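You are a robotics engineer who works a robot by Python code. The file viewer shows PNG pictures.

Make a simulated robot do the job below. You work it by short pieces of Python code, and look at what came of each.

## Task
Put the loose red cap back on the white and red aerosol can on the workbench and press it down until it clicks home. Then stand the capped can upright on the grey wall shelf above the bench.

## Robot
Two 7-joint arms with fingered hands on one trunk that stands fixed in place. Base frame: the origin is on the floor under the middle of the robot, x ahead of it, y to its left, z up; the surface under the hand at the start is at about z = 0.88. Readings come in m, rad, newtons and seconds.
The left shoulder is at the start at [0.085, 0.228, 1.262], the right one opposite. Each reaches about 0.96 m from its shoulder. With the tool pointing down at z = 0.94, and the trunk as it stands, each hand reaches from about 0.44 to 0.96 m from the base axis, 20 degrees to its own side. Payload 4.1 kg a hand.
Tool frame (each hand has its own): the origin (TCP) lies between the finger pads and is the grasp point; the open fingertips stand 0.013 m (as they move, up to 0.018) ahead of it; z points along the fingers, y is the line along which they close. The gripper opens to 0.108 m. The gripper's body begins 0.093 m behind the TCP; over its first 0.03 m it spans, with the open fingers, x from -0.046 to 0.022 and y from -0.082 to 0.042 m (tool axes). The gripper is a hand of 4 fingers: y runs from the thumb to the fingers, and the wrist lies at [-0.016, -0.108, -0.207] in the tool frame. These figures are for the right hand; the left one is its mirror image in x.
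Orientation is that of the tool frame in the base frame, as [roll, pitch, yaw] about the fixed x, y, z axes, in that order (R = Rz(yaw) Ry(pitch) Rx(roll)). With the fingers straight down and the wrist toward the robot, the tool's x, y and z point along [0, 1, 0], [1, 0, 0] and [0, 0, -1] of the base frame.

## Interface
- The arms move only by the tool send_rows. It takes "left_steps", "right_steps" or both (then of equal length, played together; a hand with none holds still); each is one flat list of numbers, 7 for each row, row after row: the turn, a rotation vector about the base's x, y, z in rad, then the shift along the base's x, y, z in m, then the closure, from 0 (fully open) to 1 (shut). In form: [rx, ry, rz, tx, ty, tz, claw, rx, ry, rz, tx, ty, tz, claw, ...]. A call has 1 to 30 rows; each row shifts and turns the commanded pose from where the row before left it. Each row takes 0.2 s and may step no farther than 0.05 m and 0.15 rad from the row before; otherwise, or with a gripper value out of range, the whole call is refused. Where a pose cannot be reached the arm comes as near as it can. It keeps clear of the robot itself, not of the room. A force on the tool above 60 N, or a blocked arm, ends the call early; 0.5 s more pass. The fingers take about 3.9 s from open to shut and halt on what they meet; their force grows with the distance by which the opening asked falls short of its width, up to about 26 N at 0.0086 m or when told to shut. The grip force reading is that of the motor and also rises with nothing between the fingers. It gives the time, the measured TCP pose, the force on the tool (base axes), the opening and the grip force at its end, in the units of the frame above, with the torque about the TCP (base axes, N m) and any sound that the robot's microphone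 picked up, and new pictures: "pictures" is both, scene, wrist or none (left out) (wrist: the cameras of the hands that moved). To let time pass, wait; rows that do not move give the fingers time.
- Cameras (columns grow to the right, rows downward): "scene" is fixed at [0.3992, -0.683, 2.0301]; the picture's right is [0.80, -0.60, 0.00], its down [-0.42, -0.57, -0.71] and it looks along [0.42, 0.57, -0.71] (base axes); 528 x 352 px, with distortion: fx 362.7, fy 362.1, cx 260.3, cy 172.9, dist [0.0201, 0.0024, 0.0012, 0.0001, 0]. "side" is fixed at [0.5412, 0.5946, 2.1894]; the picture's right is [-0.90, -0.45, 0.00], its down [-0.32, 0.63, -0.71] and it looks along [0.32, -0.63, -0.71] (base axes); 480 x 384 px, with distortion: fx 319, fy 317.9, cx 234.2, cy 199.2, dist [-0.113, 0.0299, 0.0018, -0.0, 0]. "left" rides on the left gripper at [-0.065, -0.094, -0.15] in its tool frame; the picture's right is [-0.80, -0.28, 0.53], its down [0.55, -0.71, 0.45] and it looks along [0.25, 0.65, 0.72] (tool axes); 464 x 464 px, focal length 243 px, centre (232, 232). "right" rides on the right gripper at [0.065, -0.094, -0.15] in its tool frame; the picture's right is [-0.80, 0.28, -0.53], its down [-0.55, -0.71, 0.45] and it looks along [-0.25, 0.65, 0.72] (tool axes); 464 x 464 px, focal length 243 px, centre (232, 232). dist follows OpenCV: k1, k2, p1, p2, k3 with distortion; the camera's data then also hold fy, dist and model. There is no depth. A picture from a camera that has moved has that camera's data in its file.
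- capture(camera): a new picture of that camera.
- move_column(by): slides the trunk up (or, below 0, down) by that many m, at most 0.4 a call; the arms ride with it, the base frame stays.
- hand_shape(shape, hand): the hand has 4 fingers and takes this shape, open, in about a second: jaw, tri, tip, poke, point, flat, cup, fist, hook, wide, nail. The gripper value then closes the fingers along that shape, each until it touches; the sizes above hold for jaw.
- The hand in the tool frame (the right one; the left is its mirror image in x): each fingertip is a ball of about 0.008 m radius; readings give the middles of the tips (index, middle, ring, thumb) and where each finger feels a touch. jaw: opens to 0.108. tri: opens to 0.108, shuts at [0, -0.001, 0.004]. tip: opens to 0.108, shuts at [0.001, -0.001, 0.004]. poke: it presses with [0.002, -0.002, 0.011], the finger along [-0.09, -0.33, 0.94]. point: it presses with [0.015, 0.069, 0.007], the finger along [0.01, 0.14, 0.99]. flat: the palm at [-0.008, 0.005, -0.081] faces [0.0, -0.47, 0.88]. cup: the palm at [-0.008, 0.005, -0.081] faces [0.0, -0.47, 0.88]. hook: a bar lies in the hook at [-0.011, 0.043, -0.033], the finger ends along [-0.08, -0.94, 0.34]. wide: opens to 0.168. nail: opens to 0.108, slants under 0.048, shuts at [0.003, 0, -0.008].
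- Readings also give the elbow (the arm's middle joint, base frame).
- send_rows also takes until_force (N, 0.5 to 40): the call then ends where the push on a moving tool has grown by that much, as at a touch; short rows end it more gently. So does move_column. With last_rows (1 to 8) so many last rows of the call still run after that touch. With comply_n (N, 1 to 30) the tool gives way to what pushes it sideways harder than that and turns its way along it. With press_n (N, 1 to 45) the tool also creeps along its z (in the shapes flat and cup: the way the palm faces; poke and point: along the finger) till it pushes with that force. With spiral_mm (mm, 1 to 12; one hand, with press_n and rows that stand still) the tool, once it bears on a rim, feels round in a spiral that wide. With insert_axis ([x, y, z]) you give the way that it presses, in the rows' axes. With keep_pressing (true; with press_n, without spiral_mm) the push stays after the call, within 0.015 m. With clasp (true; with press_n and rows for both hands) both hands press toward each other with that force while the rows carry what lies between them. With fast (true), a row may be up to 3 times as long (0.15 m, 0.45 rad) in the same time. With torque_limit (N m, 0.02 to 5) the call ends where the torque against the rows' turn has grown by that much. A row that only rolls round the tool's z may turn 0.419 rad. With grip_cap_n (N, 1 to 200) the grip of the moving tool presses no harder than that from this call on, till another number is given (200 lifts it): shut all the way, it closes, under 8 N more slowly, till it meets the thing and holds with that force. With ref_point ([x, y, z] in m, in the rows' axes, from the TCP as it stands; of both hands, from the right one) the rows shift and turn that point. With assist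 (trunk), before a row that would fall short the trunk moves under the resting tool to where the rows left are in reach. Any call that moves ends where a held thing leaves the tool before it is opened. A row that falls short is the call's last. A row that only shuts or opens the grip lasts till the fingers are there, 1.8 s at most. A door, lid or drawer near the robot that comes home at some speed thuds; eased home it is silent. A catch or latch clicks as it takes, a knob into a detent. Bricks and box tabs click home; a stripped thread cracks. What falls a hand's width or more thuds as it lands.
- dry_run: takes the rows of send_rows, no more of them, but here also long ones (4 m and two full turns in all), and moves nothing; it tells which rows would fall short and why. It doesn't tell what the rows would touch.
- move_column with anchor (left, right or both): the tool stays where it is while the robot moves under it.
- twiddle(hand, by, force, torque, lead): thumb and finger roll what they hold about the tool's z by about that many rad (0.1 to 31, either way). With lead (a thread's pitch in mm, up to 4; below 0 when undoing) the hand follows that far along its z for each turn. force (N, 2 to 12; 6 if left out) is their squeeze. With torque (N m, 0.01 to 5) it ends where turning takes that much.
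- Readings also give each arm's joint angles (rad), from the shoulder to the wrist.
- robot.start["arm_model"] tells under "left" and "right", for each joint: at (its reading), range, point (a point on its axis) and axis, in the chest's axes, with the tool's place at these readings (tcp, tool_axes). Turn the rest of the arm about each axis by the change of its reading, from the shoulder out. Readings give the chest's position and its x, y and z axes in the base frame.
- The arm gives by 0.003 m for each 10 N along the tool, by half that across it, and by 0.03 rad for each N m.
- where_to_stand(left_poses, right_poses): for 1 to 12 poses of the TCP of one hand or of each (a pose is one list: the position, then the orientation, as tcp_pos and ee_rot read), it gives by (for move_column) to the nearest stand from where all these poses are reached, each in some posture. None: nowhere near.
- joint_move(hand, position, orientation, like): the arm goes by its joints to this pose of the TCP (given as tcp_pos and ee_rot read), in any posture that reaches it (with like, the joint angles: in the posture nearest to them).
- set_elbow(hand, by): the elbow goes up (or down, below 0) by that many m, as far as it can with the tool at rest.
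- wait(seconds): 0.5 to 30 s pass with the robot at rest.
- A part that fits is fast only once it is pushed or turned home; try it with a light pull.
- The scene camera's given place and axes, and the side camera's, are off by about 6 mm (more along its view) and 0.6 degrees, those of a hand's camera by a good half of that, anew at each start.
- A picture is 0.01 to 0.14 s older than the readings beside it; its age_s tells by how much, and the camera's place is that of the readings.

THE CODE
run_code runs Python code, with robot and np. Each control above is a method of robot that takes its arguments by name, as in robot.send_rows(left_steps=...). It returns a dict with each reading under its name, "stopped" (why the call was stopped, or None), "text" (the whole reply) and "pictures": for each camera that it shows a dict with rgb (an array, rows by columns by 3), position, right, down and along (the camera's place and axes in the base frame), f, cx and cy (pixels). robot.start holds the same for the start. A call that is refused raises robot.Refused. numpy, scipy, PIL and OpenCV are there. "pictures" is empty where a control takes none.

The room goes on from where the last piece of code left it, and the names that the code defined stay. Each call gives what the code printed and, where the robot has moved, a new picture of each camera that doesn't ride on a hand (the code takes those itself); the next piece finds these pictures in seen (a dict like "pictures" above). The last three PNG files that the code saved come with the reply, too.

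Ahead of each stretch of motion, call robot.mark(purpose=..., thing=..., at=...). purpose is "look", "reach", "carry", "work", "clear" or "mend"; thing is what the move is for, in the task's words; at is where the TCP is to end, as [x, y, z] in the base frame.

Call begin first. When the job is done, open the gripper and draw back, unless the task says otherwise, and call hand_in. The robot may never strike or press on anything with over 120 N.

Request:
begin()

```text
The code runs in /workdir/runs/start0.
time: 0.0
left_tcp_pos: [0.5384, 0.2092, 1.6356]
left_ee_rot: [-3.14, 0.001, 1.57]
left_wrist_force: [0.5, -0.1, 1.4]
left_moment: [-0.01, -0.01, -0.01]
left_grip_width: 0.1078
left_grasp_force: 0.0
left_shape: jaw
left_fingertips: [[-0.0085, 0.0609, 0.0039], [0.0098, 0.0615, 0.0044], [0.0282, 0.0618, 0.0007], [0.0074, -0.0608, 0.0026]]
left_joint angles: [2.403, 0.969, -1.11, 1.141, 1.684, -2.014, 0.766]
left_elbow: [0.2888, 0.3602, 1.5586]
right_tcp_pos: [0.4288, -0.2324, 1.6867]
right_ee_rot: [-3.14, -0.001, 1.572]
right_wrist_force: [0.2, 0.0, 0.0]
right_moment: [0.02, 0.0, 0.01]
right_grip_width: 0.1079
right_grasp_force: 0.0
right_shape: jaw
right_fingertips: [[0.0084, 0.0612, 0.004], [-0.0099, 0.0611, 0.0047], [-0.0277, 0.0622, 0.0003], [-0.0072, -0.0609, 0.0023]]
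right_joint angles: [2.777, 1.054, -1.51, 1.114, 1.997, -2.012, 0.724]
right_elbow: [0.1808, -0.3727, 1.604]
trunk travel left (down, up): [-0.732, 0.208]
chest position: [0.0046, -0.0011, 1.2248]
chest axes: [[1.0, 0.0002, -0.003], [-0.0002, 1.0, 0.0001], [0.003, -0.0001, 1.0]]
at 0 s; pictures: scene, side
```

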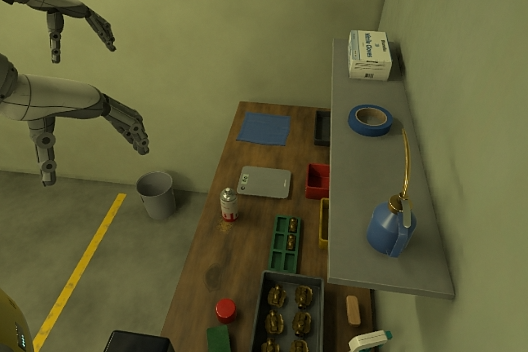

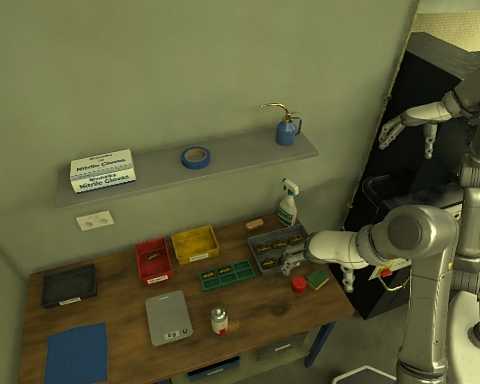

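```python
import cv2, json
from PIL import Image
print(robot.start.keys())
print(robot.start['arm_model'])
P={}
for c in ['scene','side','left','right']:
    r=robot.capture(camera=c)
    p=r['pictures'][c]; P[c]=p
    print(c,{k:v for k,v in p.items() if k!='rgb'})
def up(p,name,s=3,box=None):
    im=Image.fromarray(p['rgb'] if isinstance(p,dict) else p)
    if box: im=im.crop(box)
    im=im.resize((int(im.width*s),int(im.height*s)),Image.BICUBIC); im.save(name)
up(P['scene'],'scene.png');up(P['left'],'left.png',2);up(P['right'],'right.png',2)
```

```text
dict_keys(['stopped', 'text', 'time', 'left_tcp_pos', 'left_ee_rot', 'left_wrist_force', 'left_moment', 'left_grip_width', 'left_grasp_force', 'left_shape', 'left_fingertips', 'left_joint angles', 'left_elbow', 'right_tcp_pos', 'right_ee_rot', 'right_wrist_force', 'right_moment', 'right_grip_width', 'right_grasp_force', 'right_shape', 'right_fingertips', 'right_joint angles', 'right_elbow', 'trunk travel left (down, up)', 'chest position', 'chest axes', 'pictures', 'arm_model'])
{'left': {'at': [2.40367, 0.96883, -1.11073, 1.14197, 1.68459, -2.01324, 0.76655], 'range': [[-1.15192, 2.96706], [-0.40143, 2.56563], [-2.56563, 2.56563], [0.03491, 2.51327], [-2.86234, 2.86234], [-2.00713, 2.00713], [-3.00197, 3.00197]], 'point': [[0.0664, 0.1658, 0.0005], [0.0809, 0.2282, 0.0367], [0.1413, 0.2765, 0.1216], [0.2835, 0.3615, 0.3346], [0.3254, 0.319, 0.4273], [0.4194, 0.2253, 0.6196], [0.4527, 0.2252, 0.5759]], 'axis': [[0.0009, -0.9554, -0.2954], [-0.7417, -0.1988, 0.6406], [-0.5256, -0.4209, -0.7393], [0.8496, -0.2149, -0.4817], [-0.2585, 0.6265, -0.7353], [-0.5532, -0.72, -0.419], [-0.6049, 0.0015, 0.7963]], 'slides': [False, False, False, False, False, False, False], 'tcp': [0.5285, 0.2087, 0.4131], 'tool_axes': [[0.0013,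 1.0, -0.0008], [1.0, -0.0013, 0.0039], [0.0039, -0.0009, -1.0]]}, 'right': {'at': [2.77699, 1.054, -1.50901, 1.11335, 1.99578, -2.01306, 0.72396], 'range': [[-1.15192, 2.96706], [-0.40143, 2.56563], [-2.56563, 2.56563], [0.03491, 2.51327], [-2.86234, 2.86234], [-2.00713, 2.00713], [-3.00197, 3.00197]], 'point': [[0.0664, -0.1656, 0.0005], [0.074, -0.2267, 0.0407], [0.1036, -0.2787, 0.1388], [0.1784, -0.372, 0.3807], [0.2126, -0.3339, 0.4784], [0.3097, -0.2483, 0.673], [0.343, -0.2483, 0.6292]], 'axis': [[-0.0009, -0.9553, 0.2956], [0.9352, -0.1054, -0.3379], [0.2574, -0.4527, 0.8537], [-0.9485, 0.0505, 0.3128], [0.2794, 0.5988, 0.7506], [0.5272, -0.749, 0.4013], [0.6057, 0.0, -0.7957]], 'slides': [False, False, False, False, False, False, False], 'tcp': [0.419, -0.2321, 0.4666], 'tool_axes': [[-0.0002, 1.0, -0.0001], [1.0, 0.0002, 0.0049], [0.0049, -0.0001, -1.0]]}}
scene {'position': array([ 0.3992, -0.683 ,  2.0301]), 'right': array([ 0.8025, -0.5966,  0.    ]), 'down': array([-0.4221, -0.5677, -0.7068]), 'along': array([ 0.4217,  0.5672, -0.7074]), 'f': 362.7, 'cx': 260.3, 'cy': 172.9, 'fy': 362.1, 'dist': array([0.0201, 0.0024, 0.0012, 0.0001, 0.    ]), 'model': 'radial', 'age_s': 0.023}
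side {'position': array([0.5412, 0.5946, 2.1894]), 'right': array([-0.8953, -0.4455,  0.    ]), 'down': array([-0.315 ,  0.633 , -0.7072]), 'along': array([ 0.315 , -0.6331, -0.7071]), 'f': 319.0, 'cx': 234.2, 'cy': 199.2, 'fy': 317.9, 'dist': array([-0.113 ,  0.0299,  0.0018, -0.    ,  0.    ]), 'model': 'radial', 'age_s': 0.028}
left {'position': array([0.4439, 0.1447, 1.7847]), 'right': array([-0.2831, -0.7984, -0.5313]), 'down': array([-0.7061,  0.5485, -0.448 ]), 'along': array([ 0.6491,  0.2483, -0.719 ]), 'f': 243.3, 'cx': 232.0, 'cy': 232.0, 'age_s': 0.02}
right {'position': array([ 0.3356, -0.1687,  1.8406]), 'right': array([ 0.284 , -0.7982,  0.5312]), 'down': array([-0.7062, -0.5489, -0.4472]), 'along': array([ 0.6486, -0.2481, -0.7196]), 'f': 243.3, 'cx': 232.0, 'cy': 232.0, 'age_s': 0.027}
at 0 s; pictures: scene.png, left.png, right.png
```

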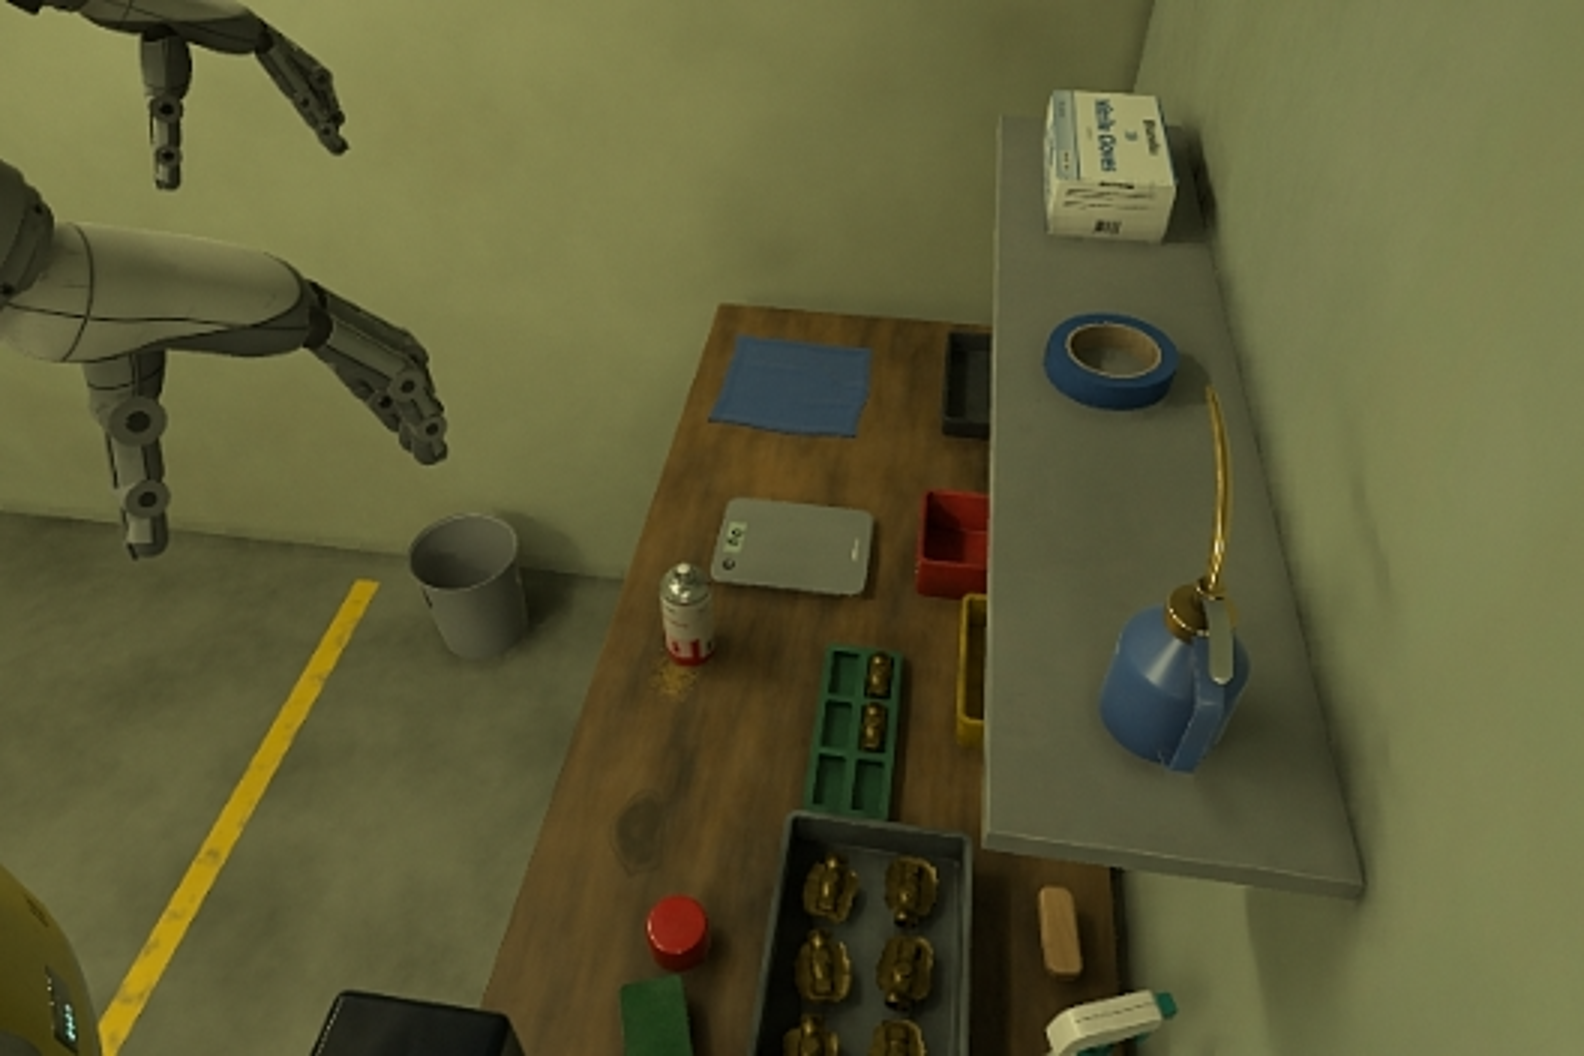

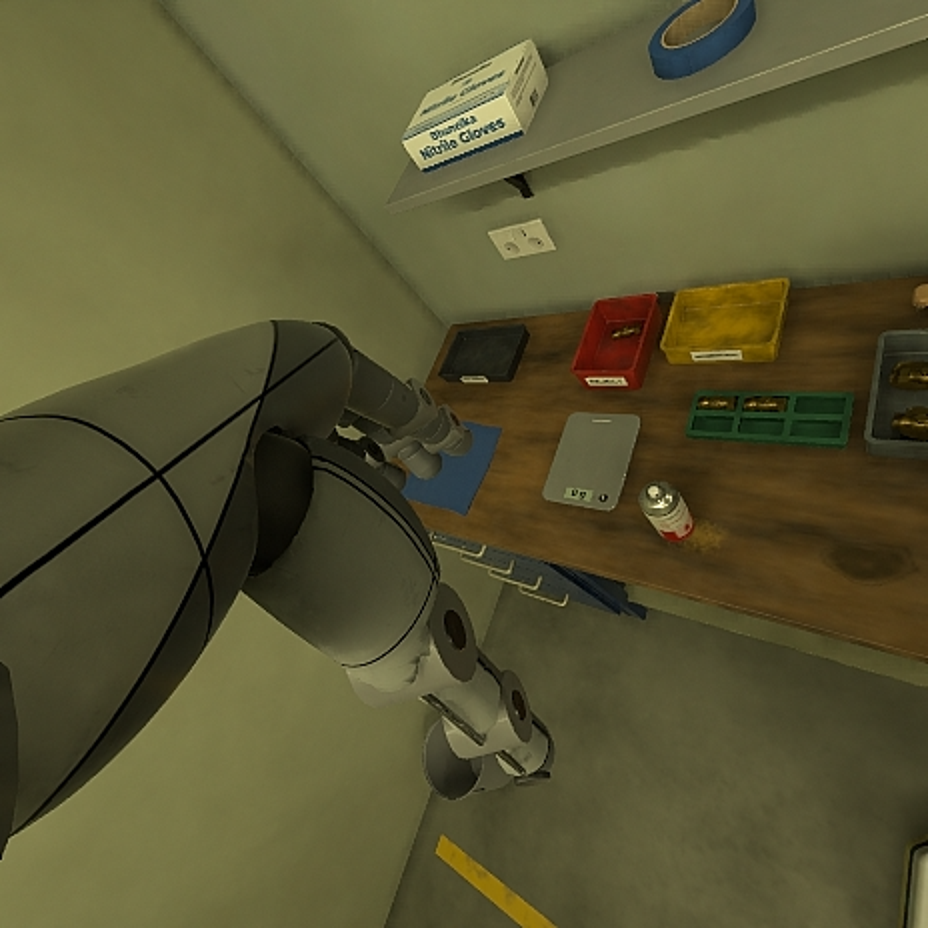

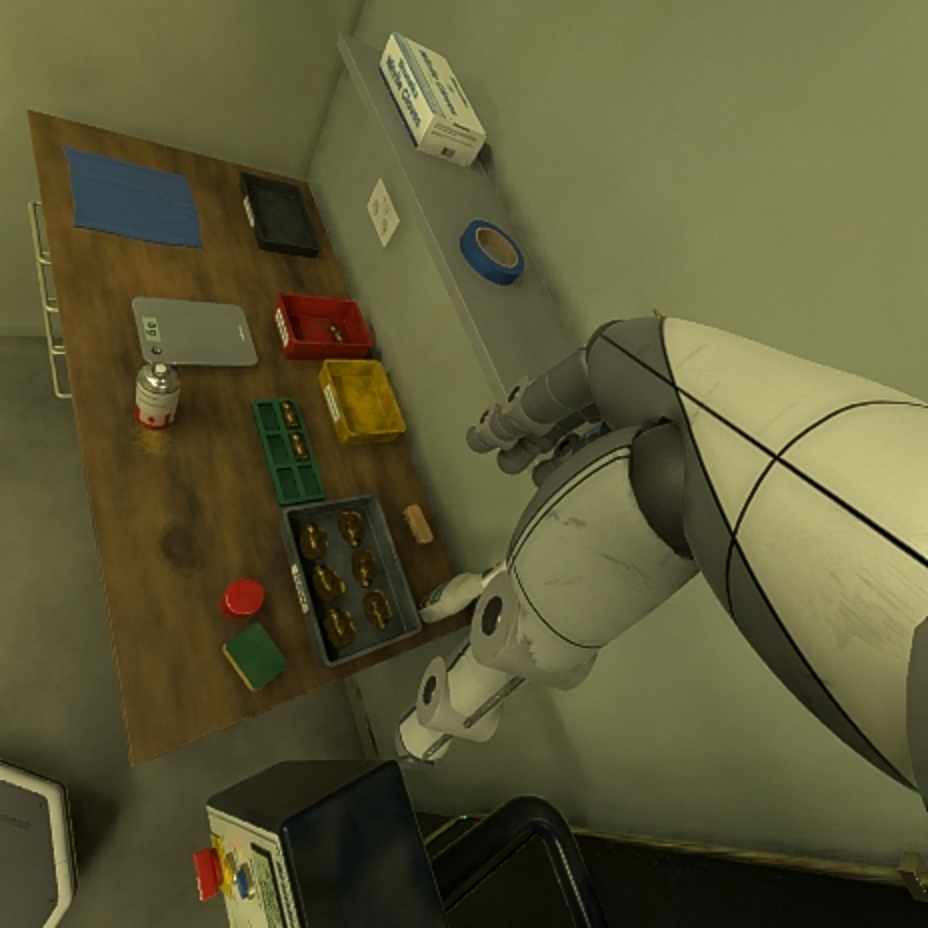

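```python
from PIL import ImageDraw
from scipy.spatial.transform import Rotation as Rot
from scipy.optimize import least_squares
def K(p): return np.array([[p['f'],0,p['cx']],[0,p.get('fy',p['f']),p['cy']],[0,0,1.]])
def D(p): return np.array(p.get('dist',np.zeros(5)),float)
def RC(p): return np.array([p['right'],p['down'],p['along']],float)
def ray(p,u,v):
    n=cv2.undistortPoints(np.array([[[u,v]]],float),K(p),D(p))[0,0]
    d=RC(p).T@np.array([n[0],n[1],1]); return d/np.linalg.norm(d)
def proj(p,X):
    X=np.atleast_2d(X).astype(float)
    c=(X-p['position'])@RC(p).T
    return cv2.projectPoints(c,np.zeros(3),np.zeros(3),K(p),D(p))[0][:,0]
def onz(p,u,v,z):
    d=ray(p,u,v); return p['position']+d*(z-p['position'][2])/d[2]
def tri(obs):
    A=np.zeros((3,3));b=np.zeros(3)
    for p,u,v in obs:
        d=ray(p,u,v);M=np.eye(3)-np.outer(d,d);A+=M;b+=M@p['position']
    X=np.linalg.solve(A,b)
    return X.round(4),[ (proj(p,X)[0]-[u,v]).round(1).tolist() for p,u,v in obs]
def crop(p,u,v,h=25,s=10,pts=None,gain=1.3):
    u=int(u);v=int(v)
    im=Image.fromarray(np.clip(p['rgb']*gain,0,255).astype(np.uint8)).crop((u-h,v-h,u+h,v+h)).resize((2*h*s,2*h*s),Image.BICUBIC)
    d=ImageDraw.Draw(im)
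    st=10 if h<50 else 20
    for x in range(u-h,u+h):
        if x%st==0: X=(x-(u-h)+.5)*s; d.line([X,0,X,8],fill='cyan'); d.text((X+2,8),str(x),fill='cyan')
    for y in range(v-h,v+h):
        if y%st==0: Y=(y-(v-h)+.5)*s; d.line([0,Y,8,Y],fill='cyan'); d.text((10,Y-5),str(y),fill='cyan')
    if pts is not None:
        for a,b in proj(p,pts):
            X=(a-(u-h)+.5)*s;Y=(b-(v-h)+.5)*s; d.ellipse([X-1,Y-1,X+1,Y+1],fill='cyan')
    return im
def sheet(ims,name,n=2):
    w=max(i.width for i in ims);h=max(i.height for i in ims)
    S=Image.new('RGB',(w*n,h*((len(ims)+n-1)//n)))
    for k,i in enumerate(ims): S.paste(i,(w*(k%n),h*(k//n)))
    S.save(name)
def avg(c,n=6):
    ps=[robot.capture(camera=c)['pictures'][c] for _ in range(n)]
    p=dict(ps[0]); p['rgb']=np.mean([q['rgb'] for q in ps],0).round().astype(np.uint8); return p
P={c:avg(c) for c in P}
sheet([crop(P['scene'],229,204,25,12),crop(P['side'],219,320,25,12),crop(P['left'],333,255,25,12),crop(P['right'],78,198,25,12)],'can.png')
sheet([crop(P['scene'],226,311,25,12),crop(P['side'],298,284,25,12),crop(P['right'],121,299,25,12)],'cap.png')
up(P['side'],'side.png',3)
```

```text
at 0 s; pictures: can.png, cap.png, side.png
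```

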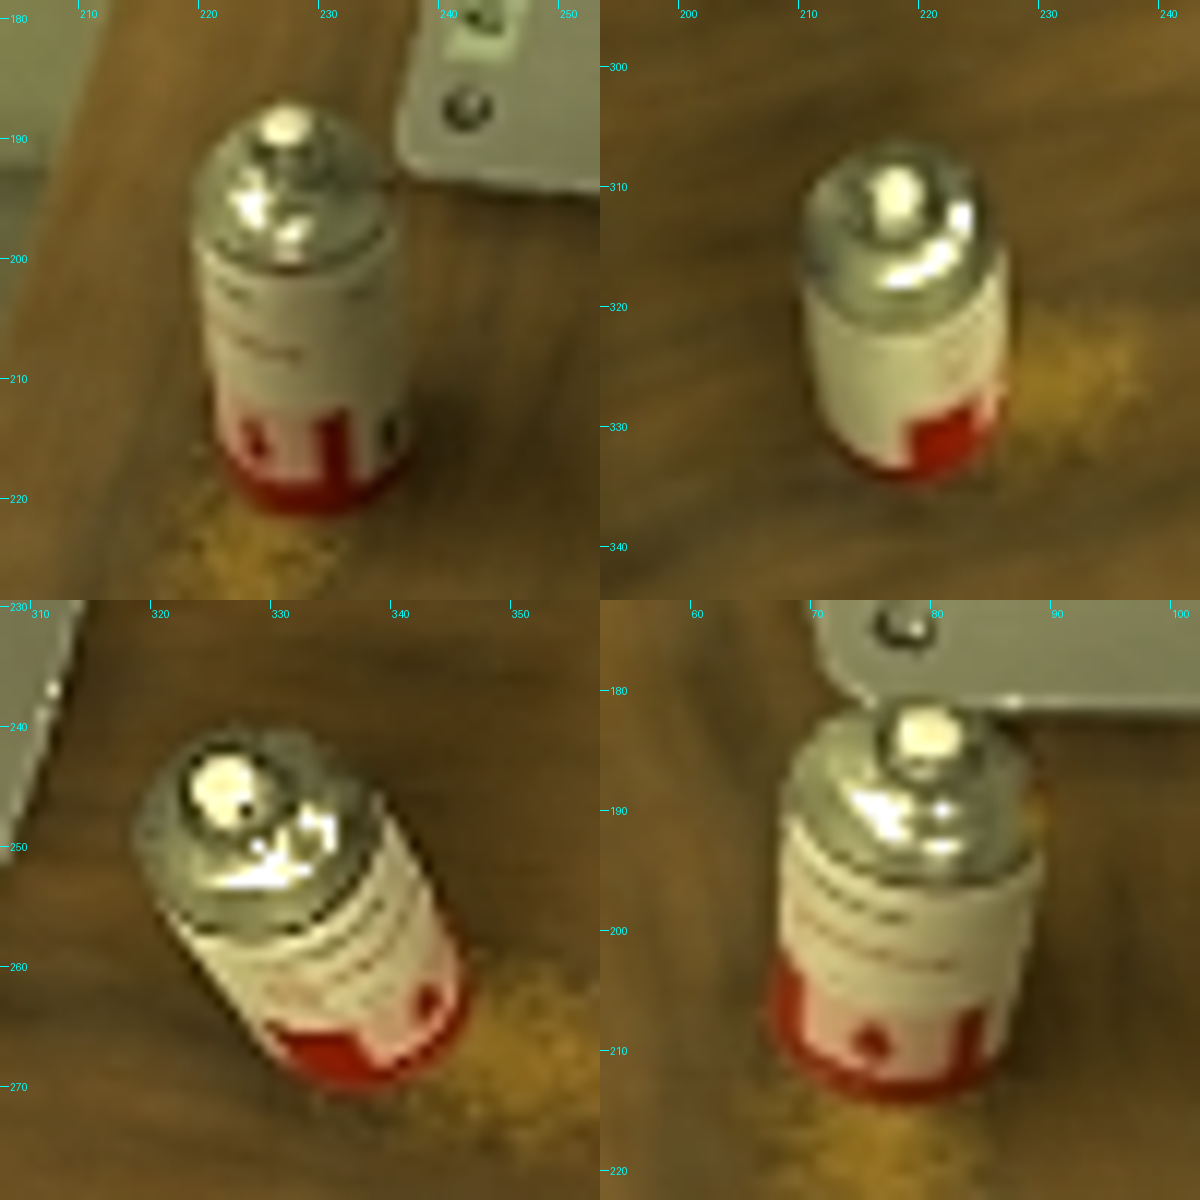

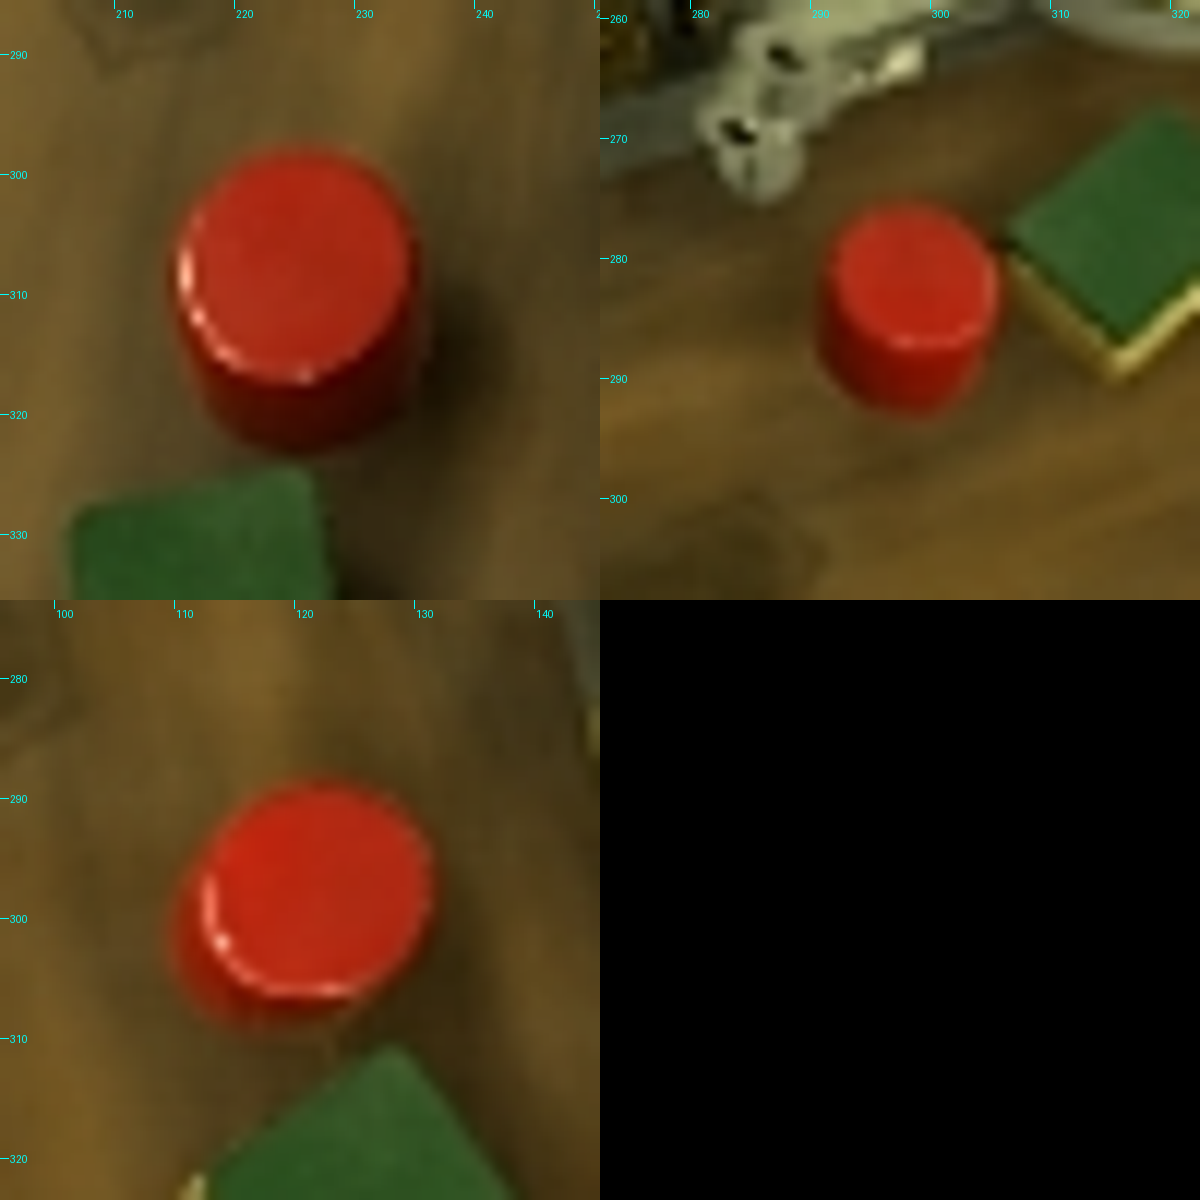

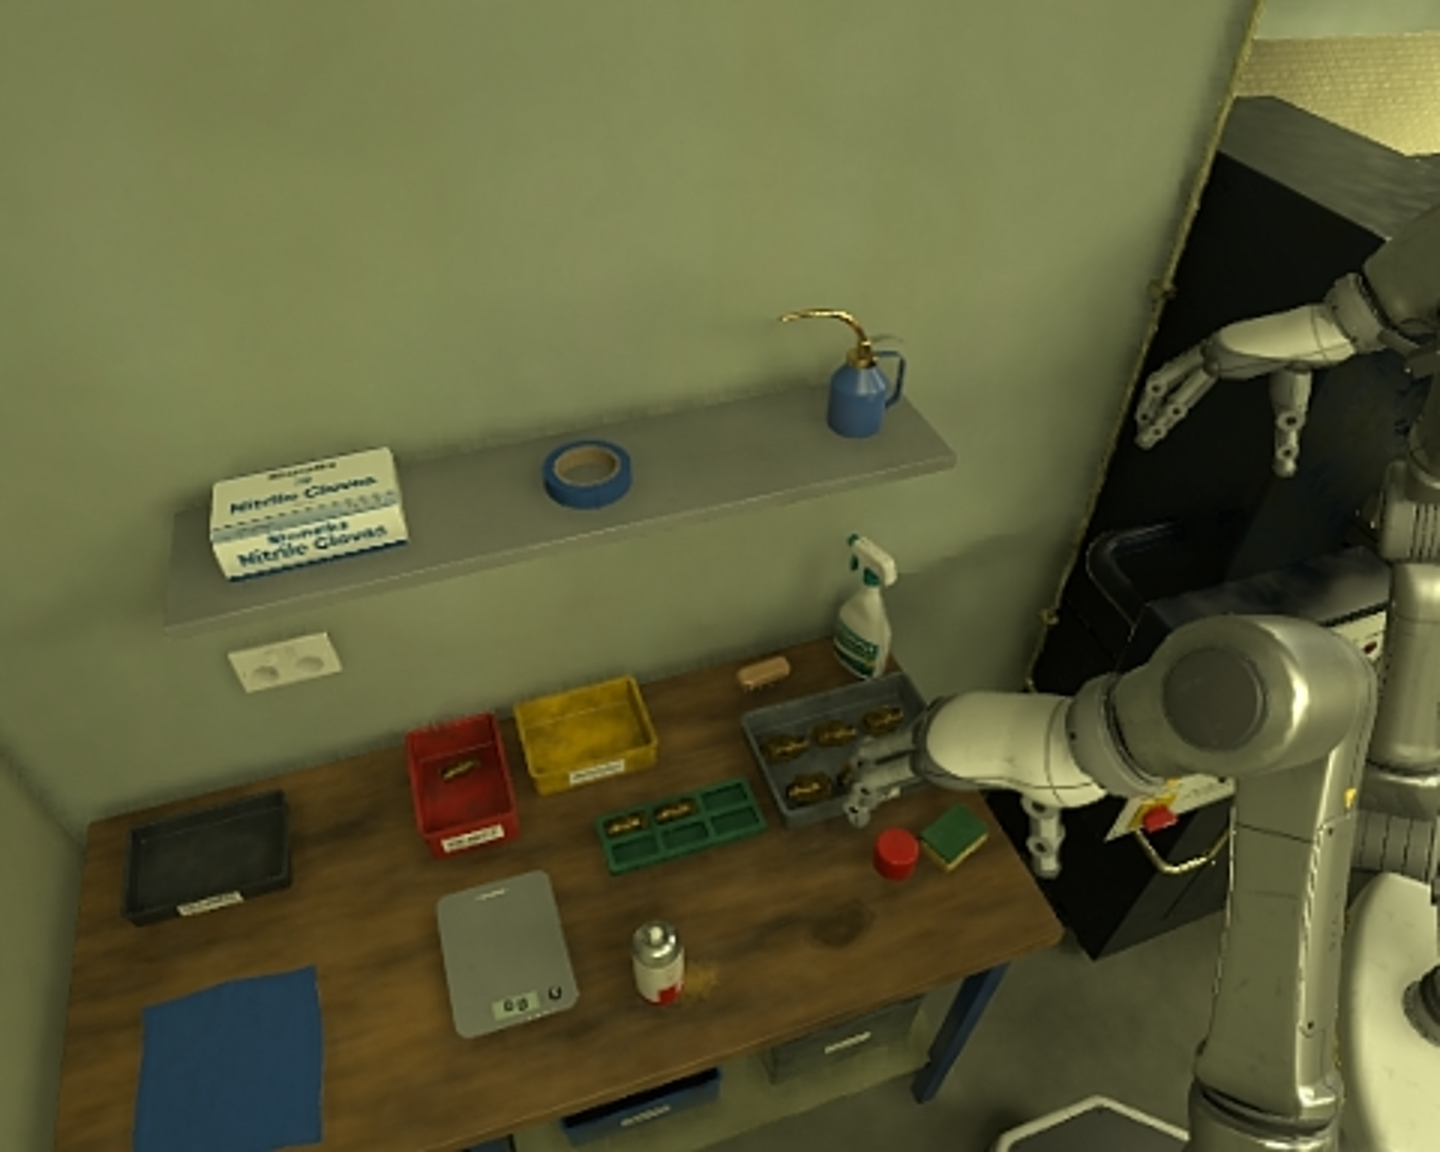

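```python
S,Sd,L,R=P['scene'],P['side'],P['left'],P['right']
print('nozzle',tri([(S,227.3,188.7),(Sd,218.2,310.5),(L,326.1,245.2),(R,79.8,183.5)]))
print('nozzle LR',tri([(L,326.1,245.2),(R,79.8,183.5)]))
print('cap top',tri([(S,225.1,307.3),(Sd,298.6,281.4),(R,122,297.4)]))
f3=lambda x,y:((x+.5)/3-.5,(y+.5)/3-.5)
f2=lambda x,y:((x+.5)/2-.5,(y+.5)/2-.5)
print('shelf front right',tri([(S,*f3(985,832)),(Sd,*f3(955,455))]))
print('shelf front left',tri([(S,*f3(1001,116)),(Sd,*f3(165,625)),(L,*f2(388,203)),(R,*f2(341,33))]))
print('tape',tri([(S,*f3(1113,348)),(Sd,*f3(587,464)),(R,*f2(497,246))]))
print('bench front left',tri([(S,*f3(720,304)),(R,*f2(28,111))]))
print('bench front right',tri([(Sd,*f3(1063,932)),(R,*f2(132,765))]))
print('scale button',tri([(S,242.4,187.5),(Sd,*f3(555,993)),(L,*f2(603,497)),(R,78,174.7)]))
print('spout tip',tri([(S,*f3(1211,390)),(Sd,*f3(782,319))]))
print('glovebox corner',tri([(S,*f3(1046,234)),(Sd,*f3(408,543)),(L,*f2(524,135)),(R,*f2(417,149))]))
print('sponge corner',tri([(S,226.3,324.3),(Sd,306.3,277.5),(R,128.3,310.5)]))
```

```text
nozzle (array([0.8436, 0.126 , 1.0339]), [[-0.8, -0.4], [-0.1, -0.8], [-2.0, 0.2], [1.2, 2.1]])
nozzle LR (array([0.8248, 0.121 , 1.0674]), [[-0.2, -0.5], [-0.4, 0.3]])
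cap top (array([ 0.6156, -0.2021,  0.9156]), [[-0.6, -0.8], [-0.7, -0.0], [0.5, 1.2]])
shelf front right (array([ 0.7001, -0.4875,  1.424 ]), [[0.4, -0.3], [0.2, 0.2]])
shelf front left (array([1.4109, 0.2199, 1.4268]), [[-0.3, -1.8], [0.2, -0.4], [-0.4, 1.2], [0.9, 2.5]])
tape (array([ 1.1126, -0.2163,  1.4536]), [[-0.6, -1.8], [-0.5, -0.2], [0.0, 2.2]])
bench front left (array([1.3658, 0.8161, 0.8448]), [[0.1, -0.9], [0.1, 1.2]])
bench front right (array([ 0.3464, -0.1977,  0.873 ]), [[-0.5, -0.3], [-0.8, 0.8]])
scale button (array([0.9636, 0.209 , 0.8911]), [[-0.6, -0.5], [-0.3, -1.2], [-1.7, 0.5], [0.9, 2.1]])
spout tip (array([ 0.9334, -0.4112,  1.6068]), [[-0.2, 0.2], [-0.1, -0.1]])
glovebox corner (array([ 1.2449, -0.0155,  1.4293]), [[-0.2, -2.1], [-0.1, -0.7], [0.0, 1.3], [0.1, 2.1]])
sponge corner (array([ 0.5909, -0.245 ,  0.9033]), [[-0.8, -0.5], [-0.8, -0.1], [0.5, 1.0]])
at 0 s; pictures: none, as the robot has not moved
```

```python
print('panel c1',tri([(S,*f3(342,993)),(R,*f2(282,762))]))
print('panel c2',tri([(S,*f3(510,1015)),(R,*f2(395,762))]))
print('estop',tri([(Sd,*f3(1160,820)),(R,*f2(207,873))]))
print('panel top',tri([(Sd,*f3(1152,603)),(R,*f2(395,762)),(S,*f3(510,1015))]))
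print('panel low',tri([(Sd,*f3(1106,838)),(R,*f2(207,803))]))
def ortho(p,z,x0=0.2,x1=1.3,y0=-0.7,y1=0.4,res=0.0015,gain=1.3):
    xs=np.arange(x1,x0,-res);ys=np.arange(y1,y0,-res)
    Y,X=np.meshgrid(ys,xs)
    pts=np.stack([X.ravel(),Y.ravel(),np.full(X.size,z)],1)
    uv=proj(p,pts).astype(np.float32).reshape(X.shape+(2,))
    im=cv2.remap(p['rgb'],uv[...,0],uv[...,1],cv2.INTER_CUBIC)
    im=Image.fromarray(np.clip(im*gain,0,255).astype(np.uint8));d=ImageDraw.Draw(im)
    for x in np.arange(np.ceil(x0*10)/10,x1,0.1):
        for y in np.arange(np.ceil(y0*10)/10,y1,0.1):
            a=(y1-y)/res;b=(x1-x)/res;d.ellipse([a-1,b-1,a+1,b+1],fill='cyan')
        d.text((0,(x1-x)/res),'%.1f'%x,fill='cyan')
    for y in np.arange(np.ceil(y0*10)/10,y1,0.1): d.text(((y1-y)/res,0),'%.1f'%y,fill='cyan')
    return im
sheet([ortho(S,0.875),ortho(R,0.875),ortho(Sd,0.875),ortho(L,0.875)],'ortho.png')
sheet([ortho(S,1.425),ortho(Sd,1.425)],'ortho2.png')
sheet([crop(Sd,410,230,70,5,gain=2),crop(R,180,394,100,4,gain=2)],'mach.png')
```

```text
panel c1 (array([ 0.3625, -0.2933,  1.3357]), [[9.3, -8.4], [-4.0, 13.9]])
panel c2 (array([ 0.4178, -0.382 ,  1.3546]), [[-0.9, 0.9], [0.3, -1.3]])
estop (array([ 0.2771, -0.3379,  1.025 ]), [[-0.5, -0.3], [-0.9, 1.2]])
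panel top (array([ 0.4135, -0.3827,  1.364 ]), [[-2.2, 0.1], [1.9, 1.4], [-3.9, 0.7]])
panel low (array([ 0.3376, -0.3031,  0.9862]), [[-0.5, -0.4], [-0.9, 1.0]])
at 0 s; pictures: ortho.png, ortho2.png, mach.png
```

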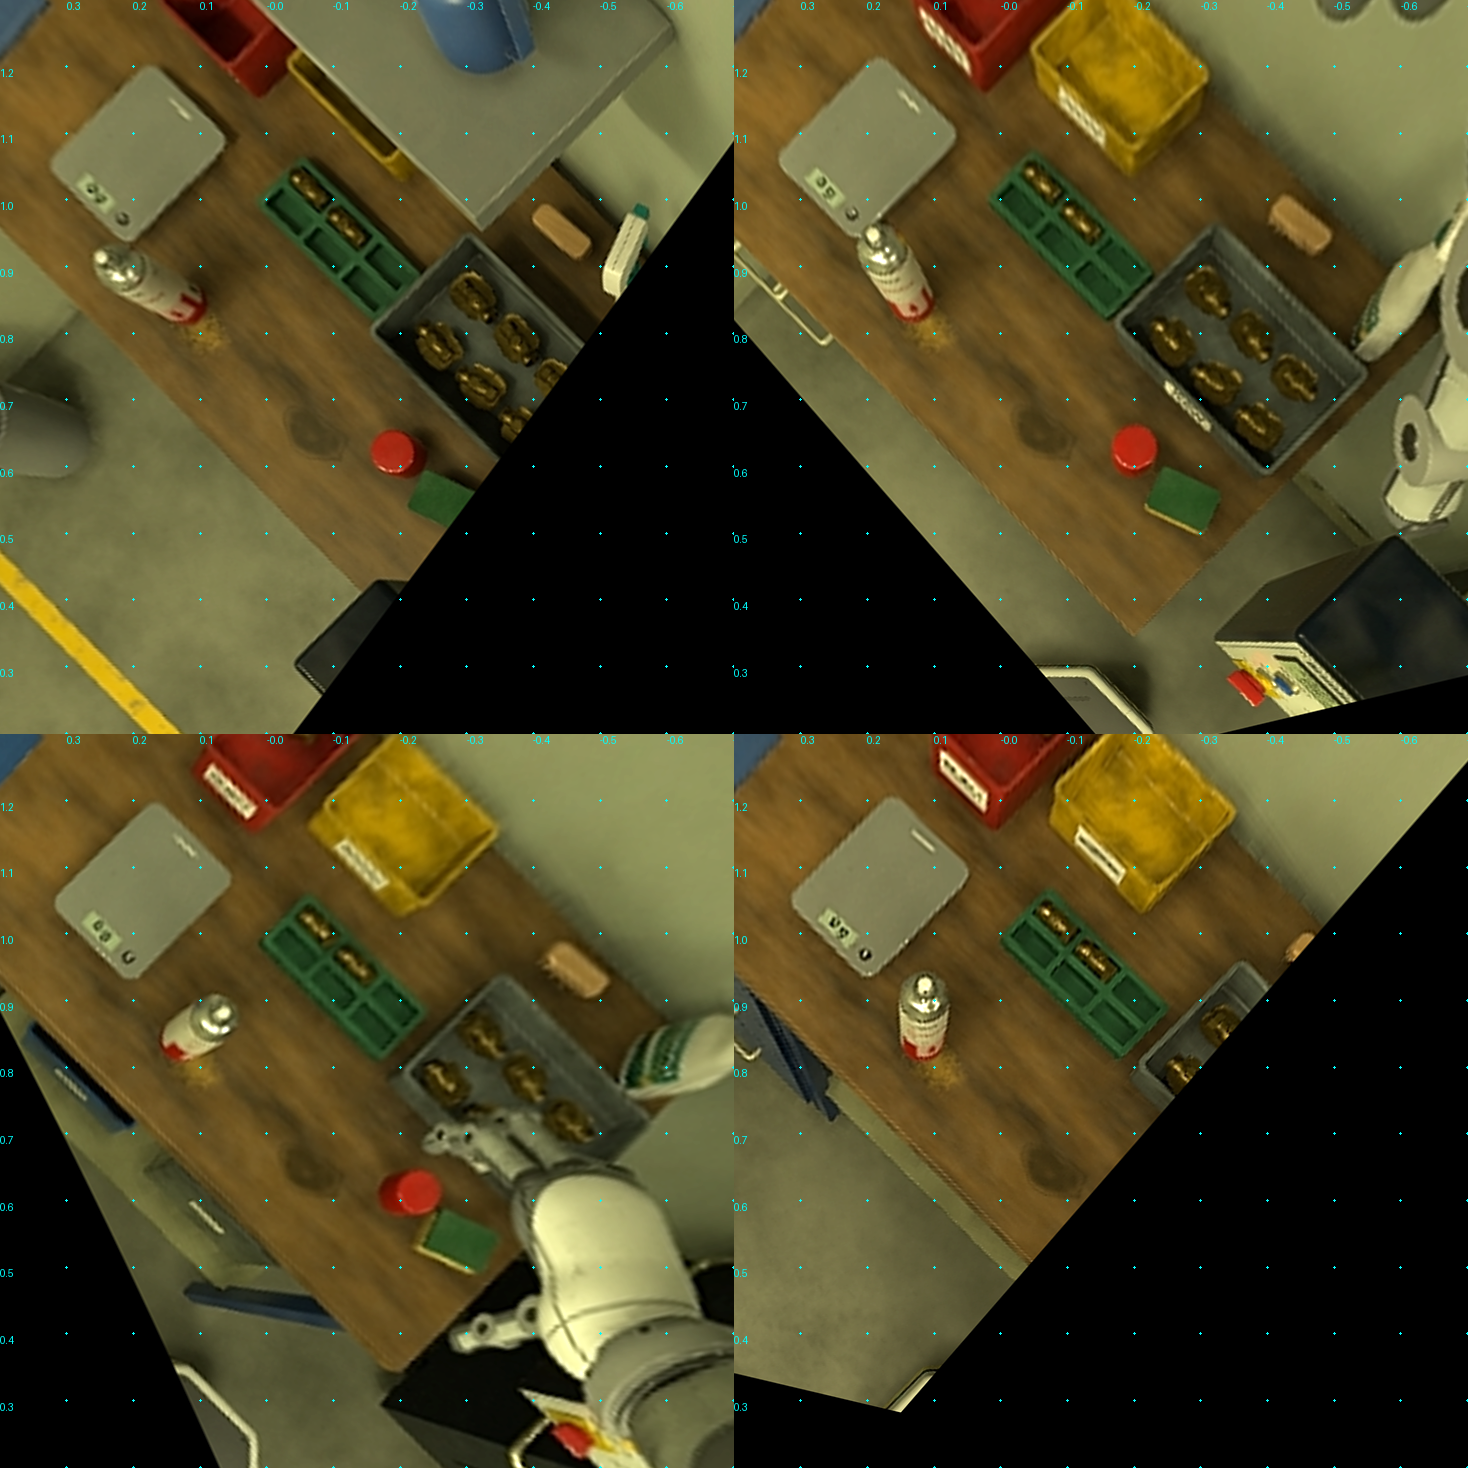

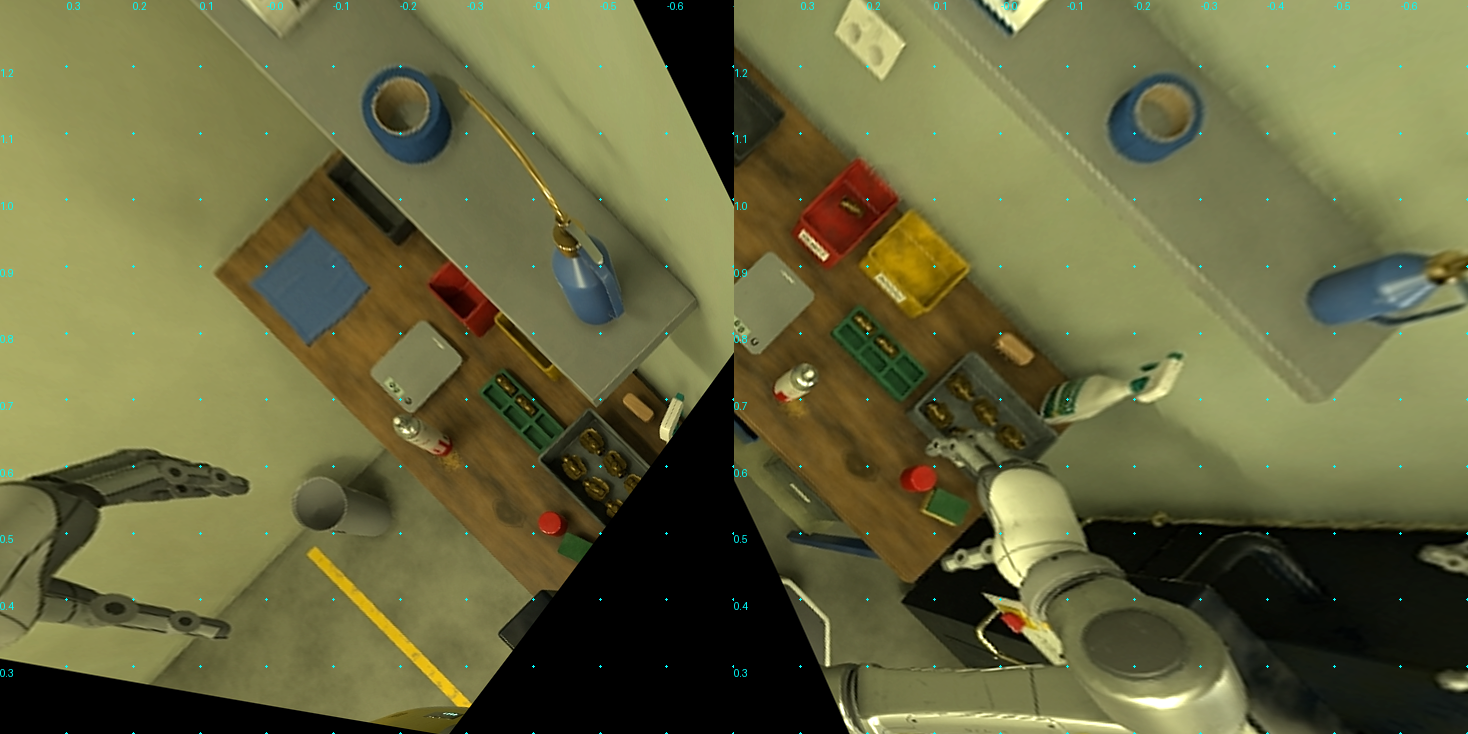

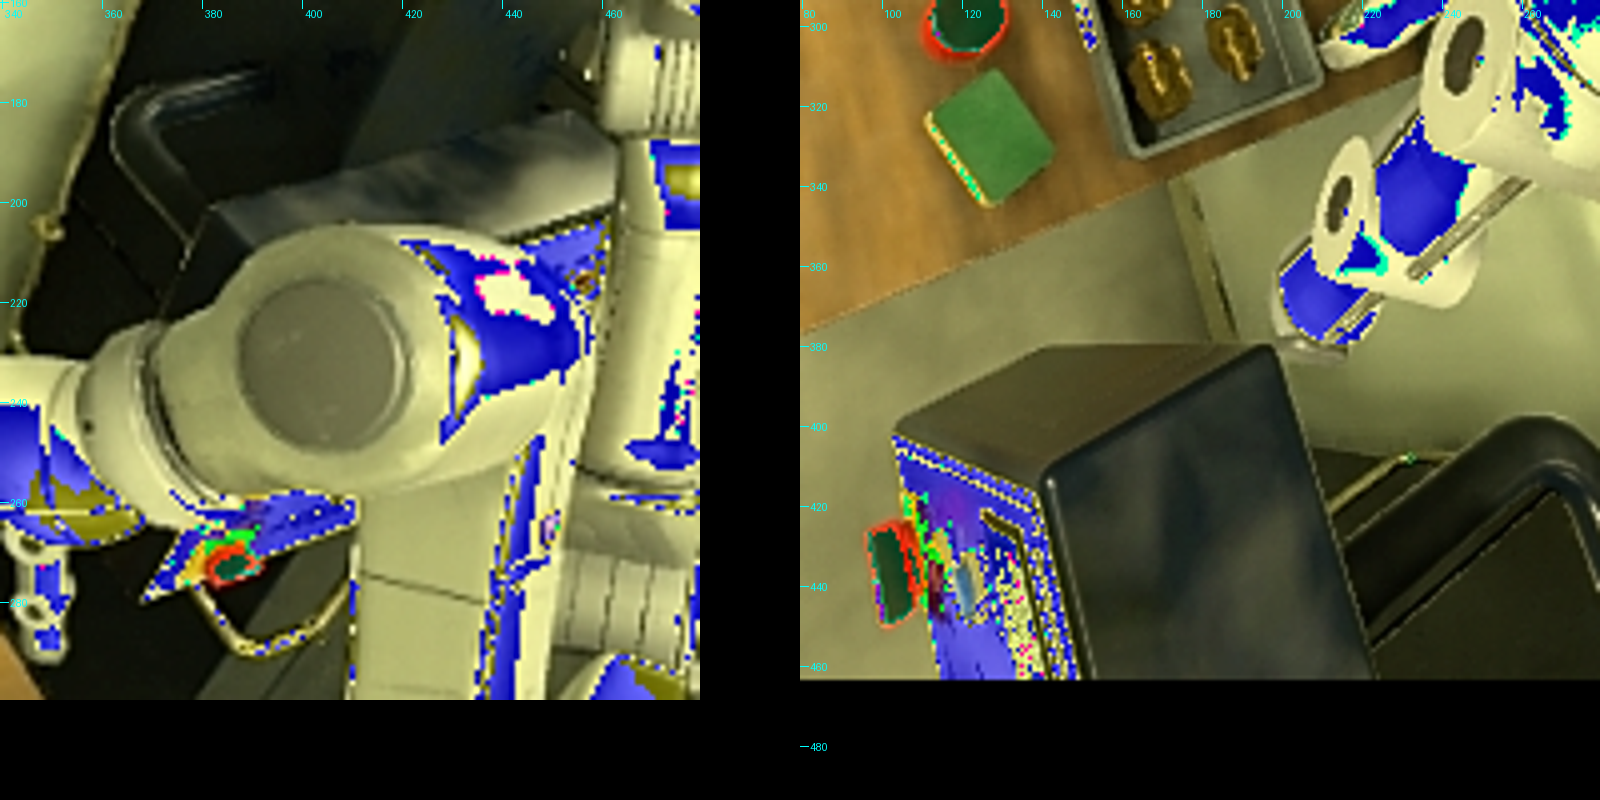

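```python
print('panel front top',tri([(S,*f3(342,993)),(R,*f2(283,826))]))
print('panel back far',onz(Sd,453,182,1.36))
AM=robot.start['arm_model']
def fk(hand,q,chest=None,cax=None):
    m=AM[hand];pts=np.array(m['point']);ax=np.array(m['axis']);ax=ax/np.linalg.norm(ax,axis=1)[:,None]
    Rm=np.eye(3);t=np.zeros(3);out=[]
    for i in range(7):
        out.append(Rm@pts[i]+t)
        Ri=Rot.from_rotvec(ax[i]*(q[i]-m['at'][i])).as_matrix()
        t=Rm@(pts[i]-Ri@pts[i])+t;Rm=Rm@Ri
    out.append(Rm@np.array(m['tcp'])+t)
    chest=np.array(robot.start['chest position']) if chest is None else np.array(chest)
    C=np.array(robot.start['chest axes'] if cax is None else cax).T
    return np.array(out)@C.T+chest, C@Rm@np.array(m['tool_axes']).T
print(fk('right',robot.start['right_joint angles']))
def Rdown(psi): return Rot.from_euler('z',psi,degrees=True).as_matrix()@np.array([[0,1,0],[1,0,0],[0,0,-1.]]).T
def Rside(yaw,pitch): return Rot.from_euler('z',yaw,degrees=True).as_matrix()@Rot.from_euler('y',pitch,degrees=True).as_matrix()@np.array([[0,0,1],[0,-1,0],[1,0,0.]]).T
def eul(M): return Rot.from_matrix(M).as_euler('xyz').tolist()
def pose(r,h): return np.array(r[h+'_tcp_pos']),Rot.from_euler('xyz',r[h+'_ee_rot']).as_matrix()
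def lin(p0,R0,p1,R1,c0,c1,n):
    rv=Rot.from_matrix(R1@R0.T).as_rotvec();rows=[]
    for i in range(n): rows+=[*(rv/n),*((np.array(p1)-p0)/n),c0+(c1-c0)*(i+1)/n]
    return [float(x) for x in rows]
st=robot.start
pl,Rl=pose(st,'left');pr,Rr=pose(st,'right')
r=robot.dry_run(left_steps=lin(pl,Rl,[0.61,-0.2,1.0],Rdown(-25),0,.15,20)+lin(np.array([0.61,-0.2,1.0]),Rdown(-25),[0.61,-0.2,0.9],Rdown(-25),0,.15,2)+lin(np.array([0.61,-0.2,.9]),Rdown(-25),[0.845,0.126,1.1],Rdown(-30),0,.15,6));print(r['text'],r.keys())
for yaw,pit in [(52,15),(40,15),(30,15),(40,0)]:
    r=robot.dry_run(right_steps=lin(pr,Rr,[0.843,0.126,.945],Rside(yaw,pit),0,0,28));print(yaw,pit,r['text'])
for yaw in [35,25,15,0]:
  for tgt in [[0.965,-0.315,1.5],[0.93,-0.345,1.5]]:
    print(yaw,tgt,robot.where_to_stand(right_poses=[tgt+eul(Rside(yaw,15))])['text'])
```

```text
panel front top (array([ 0.3434, -0.3081,  1.3537]), [[-0.4, 0.3], [0.2, -0.6]])
panel back far [ 0.15011446 -0.64061793  1.36      ]
(array([[ 0.07103462, -0.16668677,  1.22508424],
       [ 0.07876724, -0.22778925,  1.2652554 ],
       [ 0.10867115, -0.27979305,  1.36326169],
       [ 0.18424301, -0.37310364,  1.60491884],
       [ 0.21879876, -0.33494331,  1.70247047],
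       [ 0.31667516, -0.24921332,  1.89662482],
       [ 0.34982579, -0.24917764,  1.85271137],
       [ 0.4252573 , -0.23288661,  1.68985504]]), array([[-1.07014957e-03,  1.00001486e+00,  1.49125202e-03],
       [ 9.99999476e-01,  1.06928159e-03,  5.74967596e-05],
       [ 5.62809839e-05,  1.49131202e-03, -1.00001540e+00]]))
every row is in reach
left fingertips at the last pose, as now bent (base frame): [[0.892, 0.086, 1.096], [0.901, 0.103, 1.096], [0.911, 0.118, 1.1], [0.794, 0.161, 1.097]] dict_keys(['stopped', 'text', 'every row is in reach', 'left fingertips at the last pose, as now bent (base frame)', 'pictures'])
52 15 every row is in reach
right fingertips at the last pose, as now bent (base frame): [[0.893, 0.093, 0.955], [0.891, 0.089, 0.937], [0.886, 0.082, 0.921], [0.794, 0.164, 0.94]]
40 15 every row is in reach
right fingertips at the last pose, as now bent (base frame): [[0.886, 0.083, 0.955], [0.882, 0.079, 0.937], [0.876, 0.074, 0.921], [0.802, 0.173, 0.94]]
30 15 every row is in reach
right fingertips at the last pose, as now bent (base frame): [[0.877, 0.076, 0.955], [0.874, 0.073, 0.937], [0.866, 0.069, 0.921], [0.811, 0.179, 0.94]]
40 0 right hand would fall short: row 27, 28 (row 27: joint 7 at its end (1 is at the shoulder); short by 0.011 m and 0.017 rad; another posture of the arm reaches the last pose; with assist the robot looks for a place from which the rows are in reach)
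right fingertips at the last pose, as now bent (base frame): [[0.884, 0.082, 0.956], [0.884, 0.081, 0.937], [0.881, 0.079, 0.919], [0.804, 0.174, 0.941]]
35 [0.965, -0.315, 1.5] by: 0.2
35 [0.93, -0.345, 1.5] by: 0.2
25 [0.965, -0.315, 1.5] by: 0.2
25 [0.93, -0.345, 1.5] by: 0.2
15 [0.965, -0.315, 1.5] by: 0.2
15 [0.93, -0.345, 1.5] by: 0.2
0 [0.965, -0.315, 1.5] by: 0.2
0 [0.93, -0.345, 1.5] by: 0.2
at 0 s; pictures: scene, side
```

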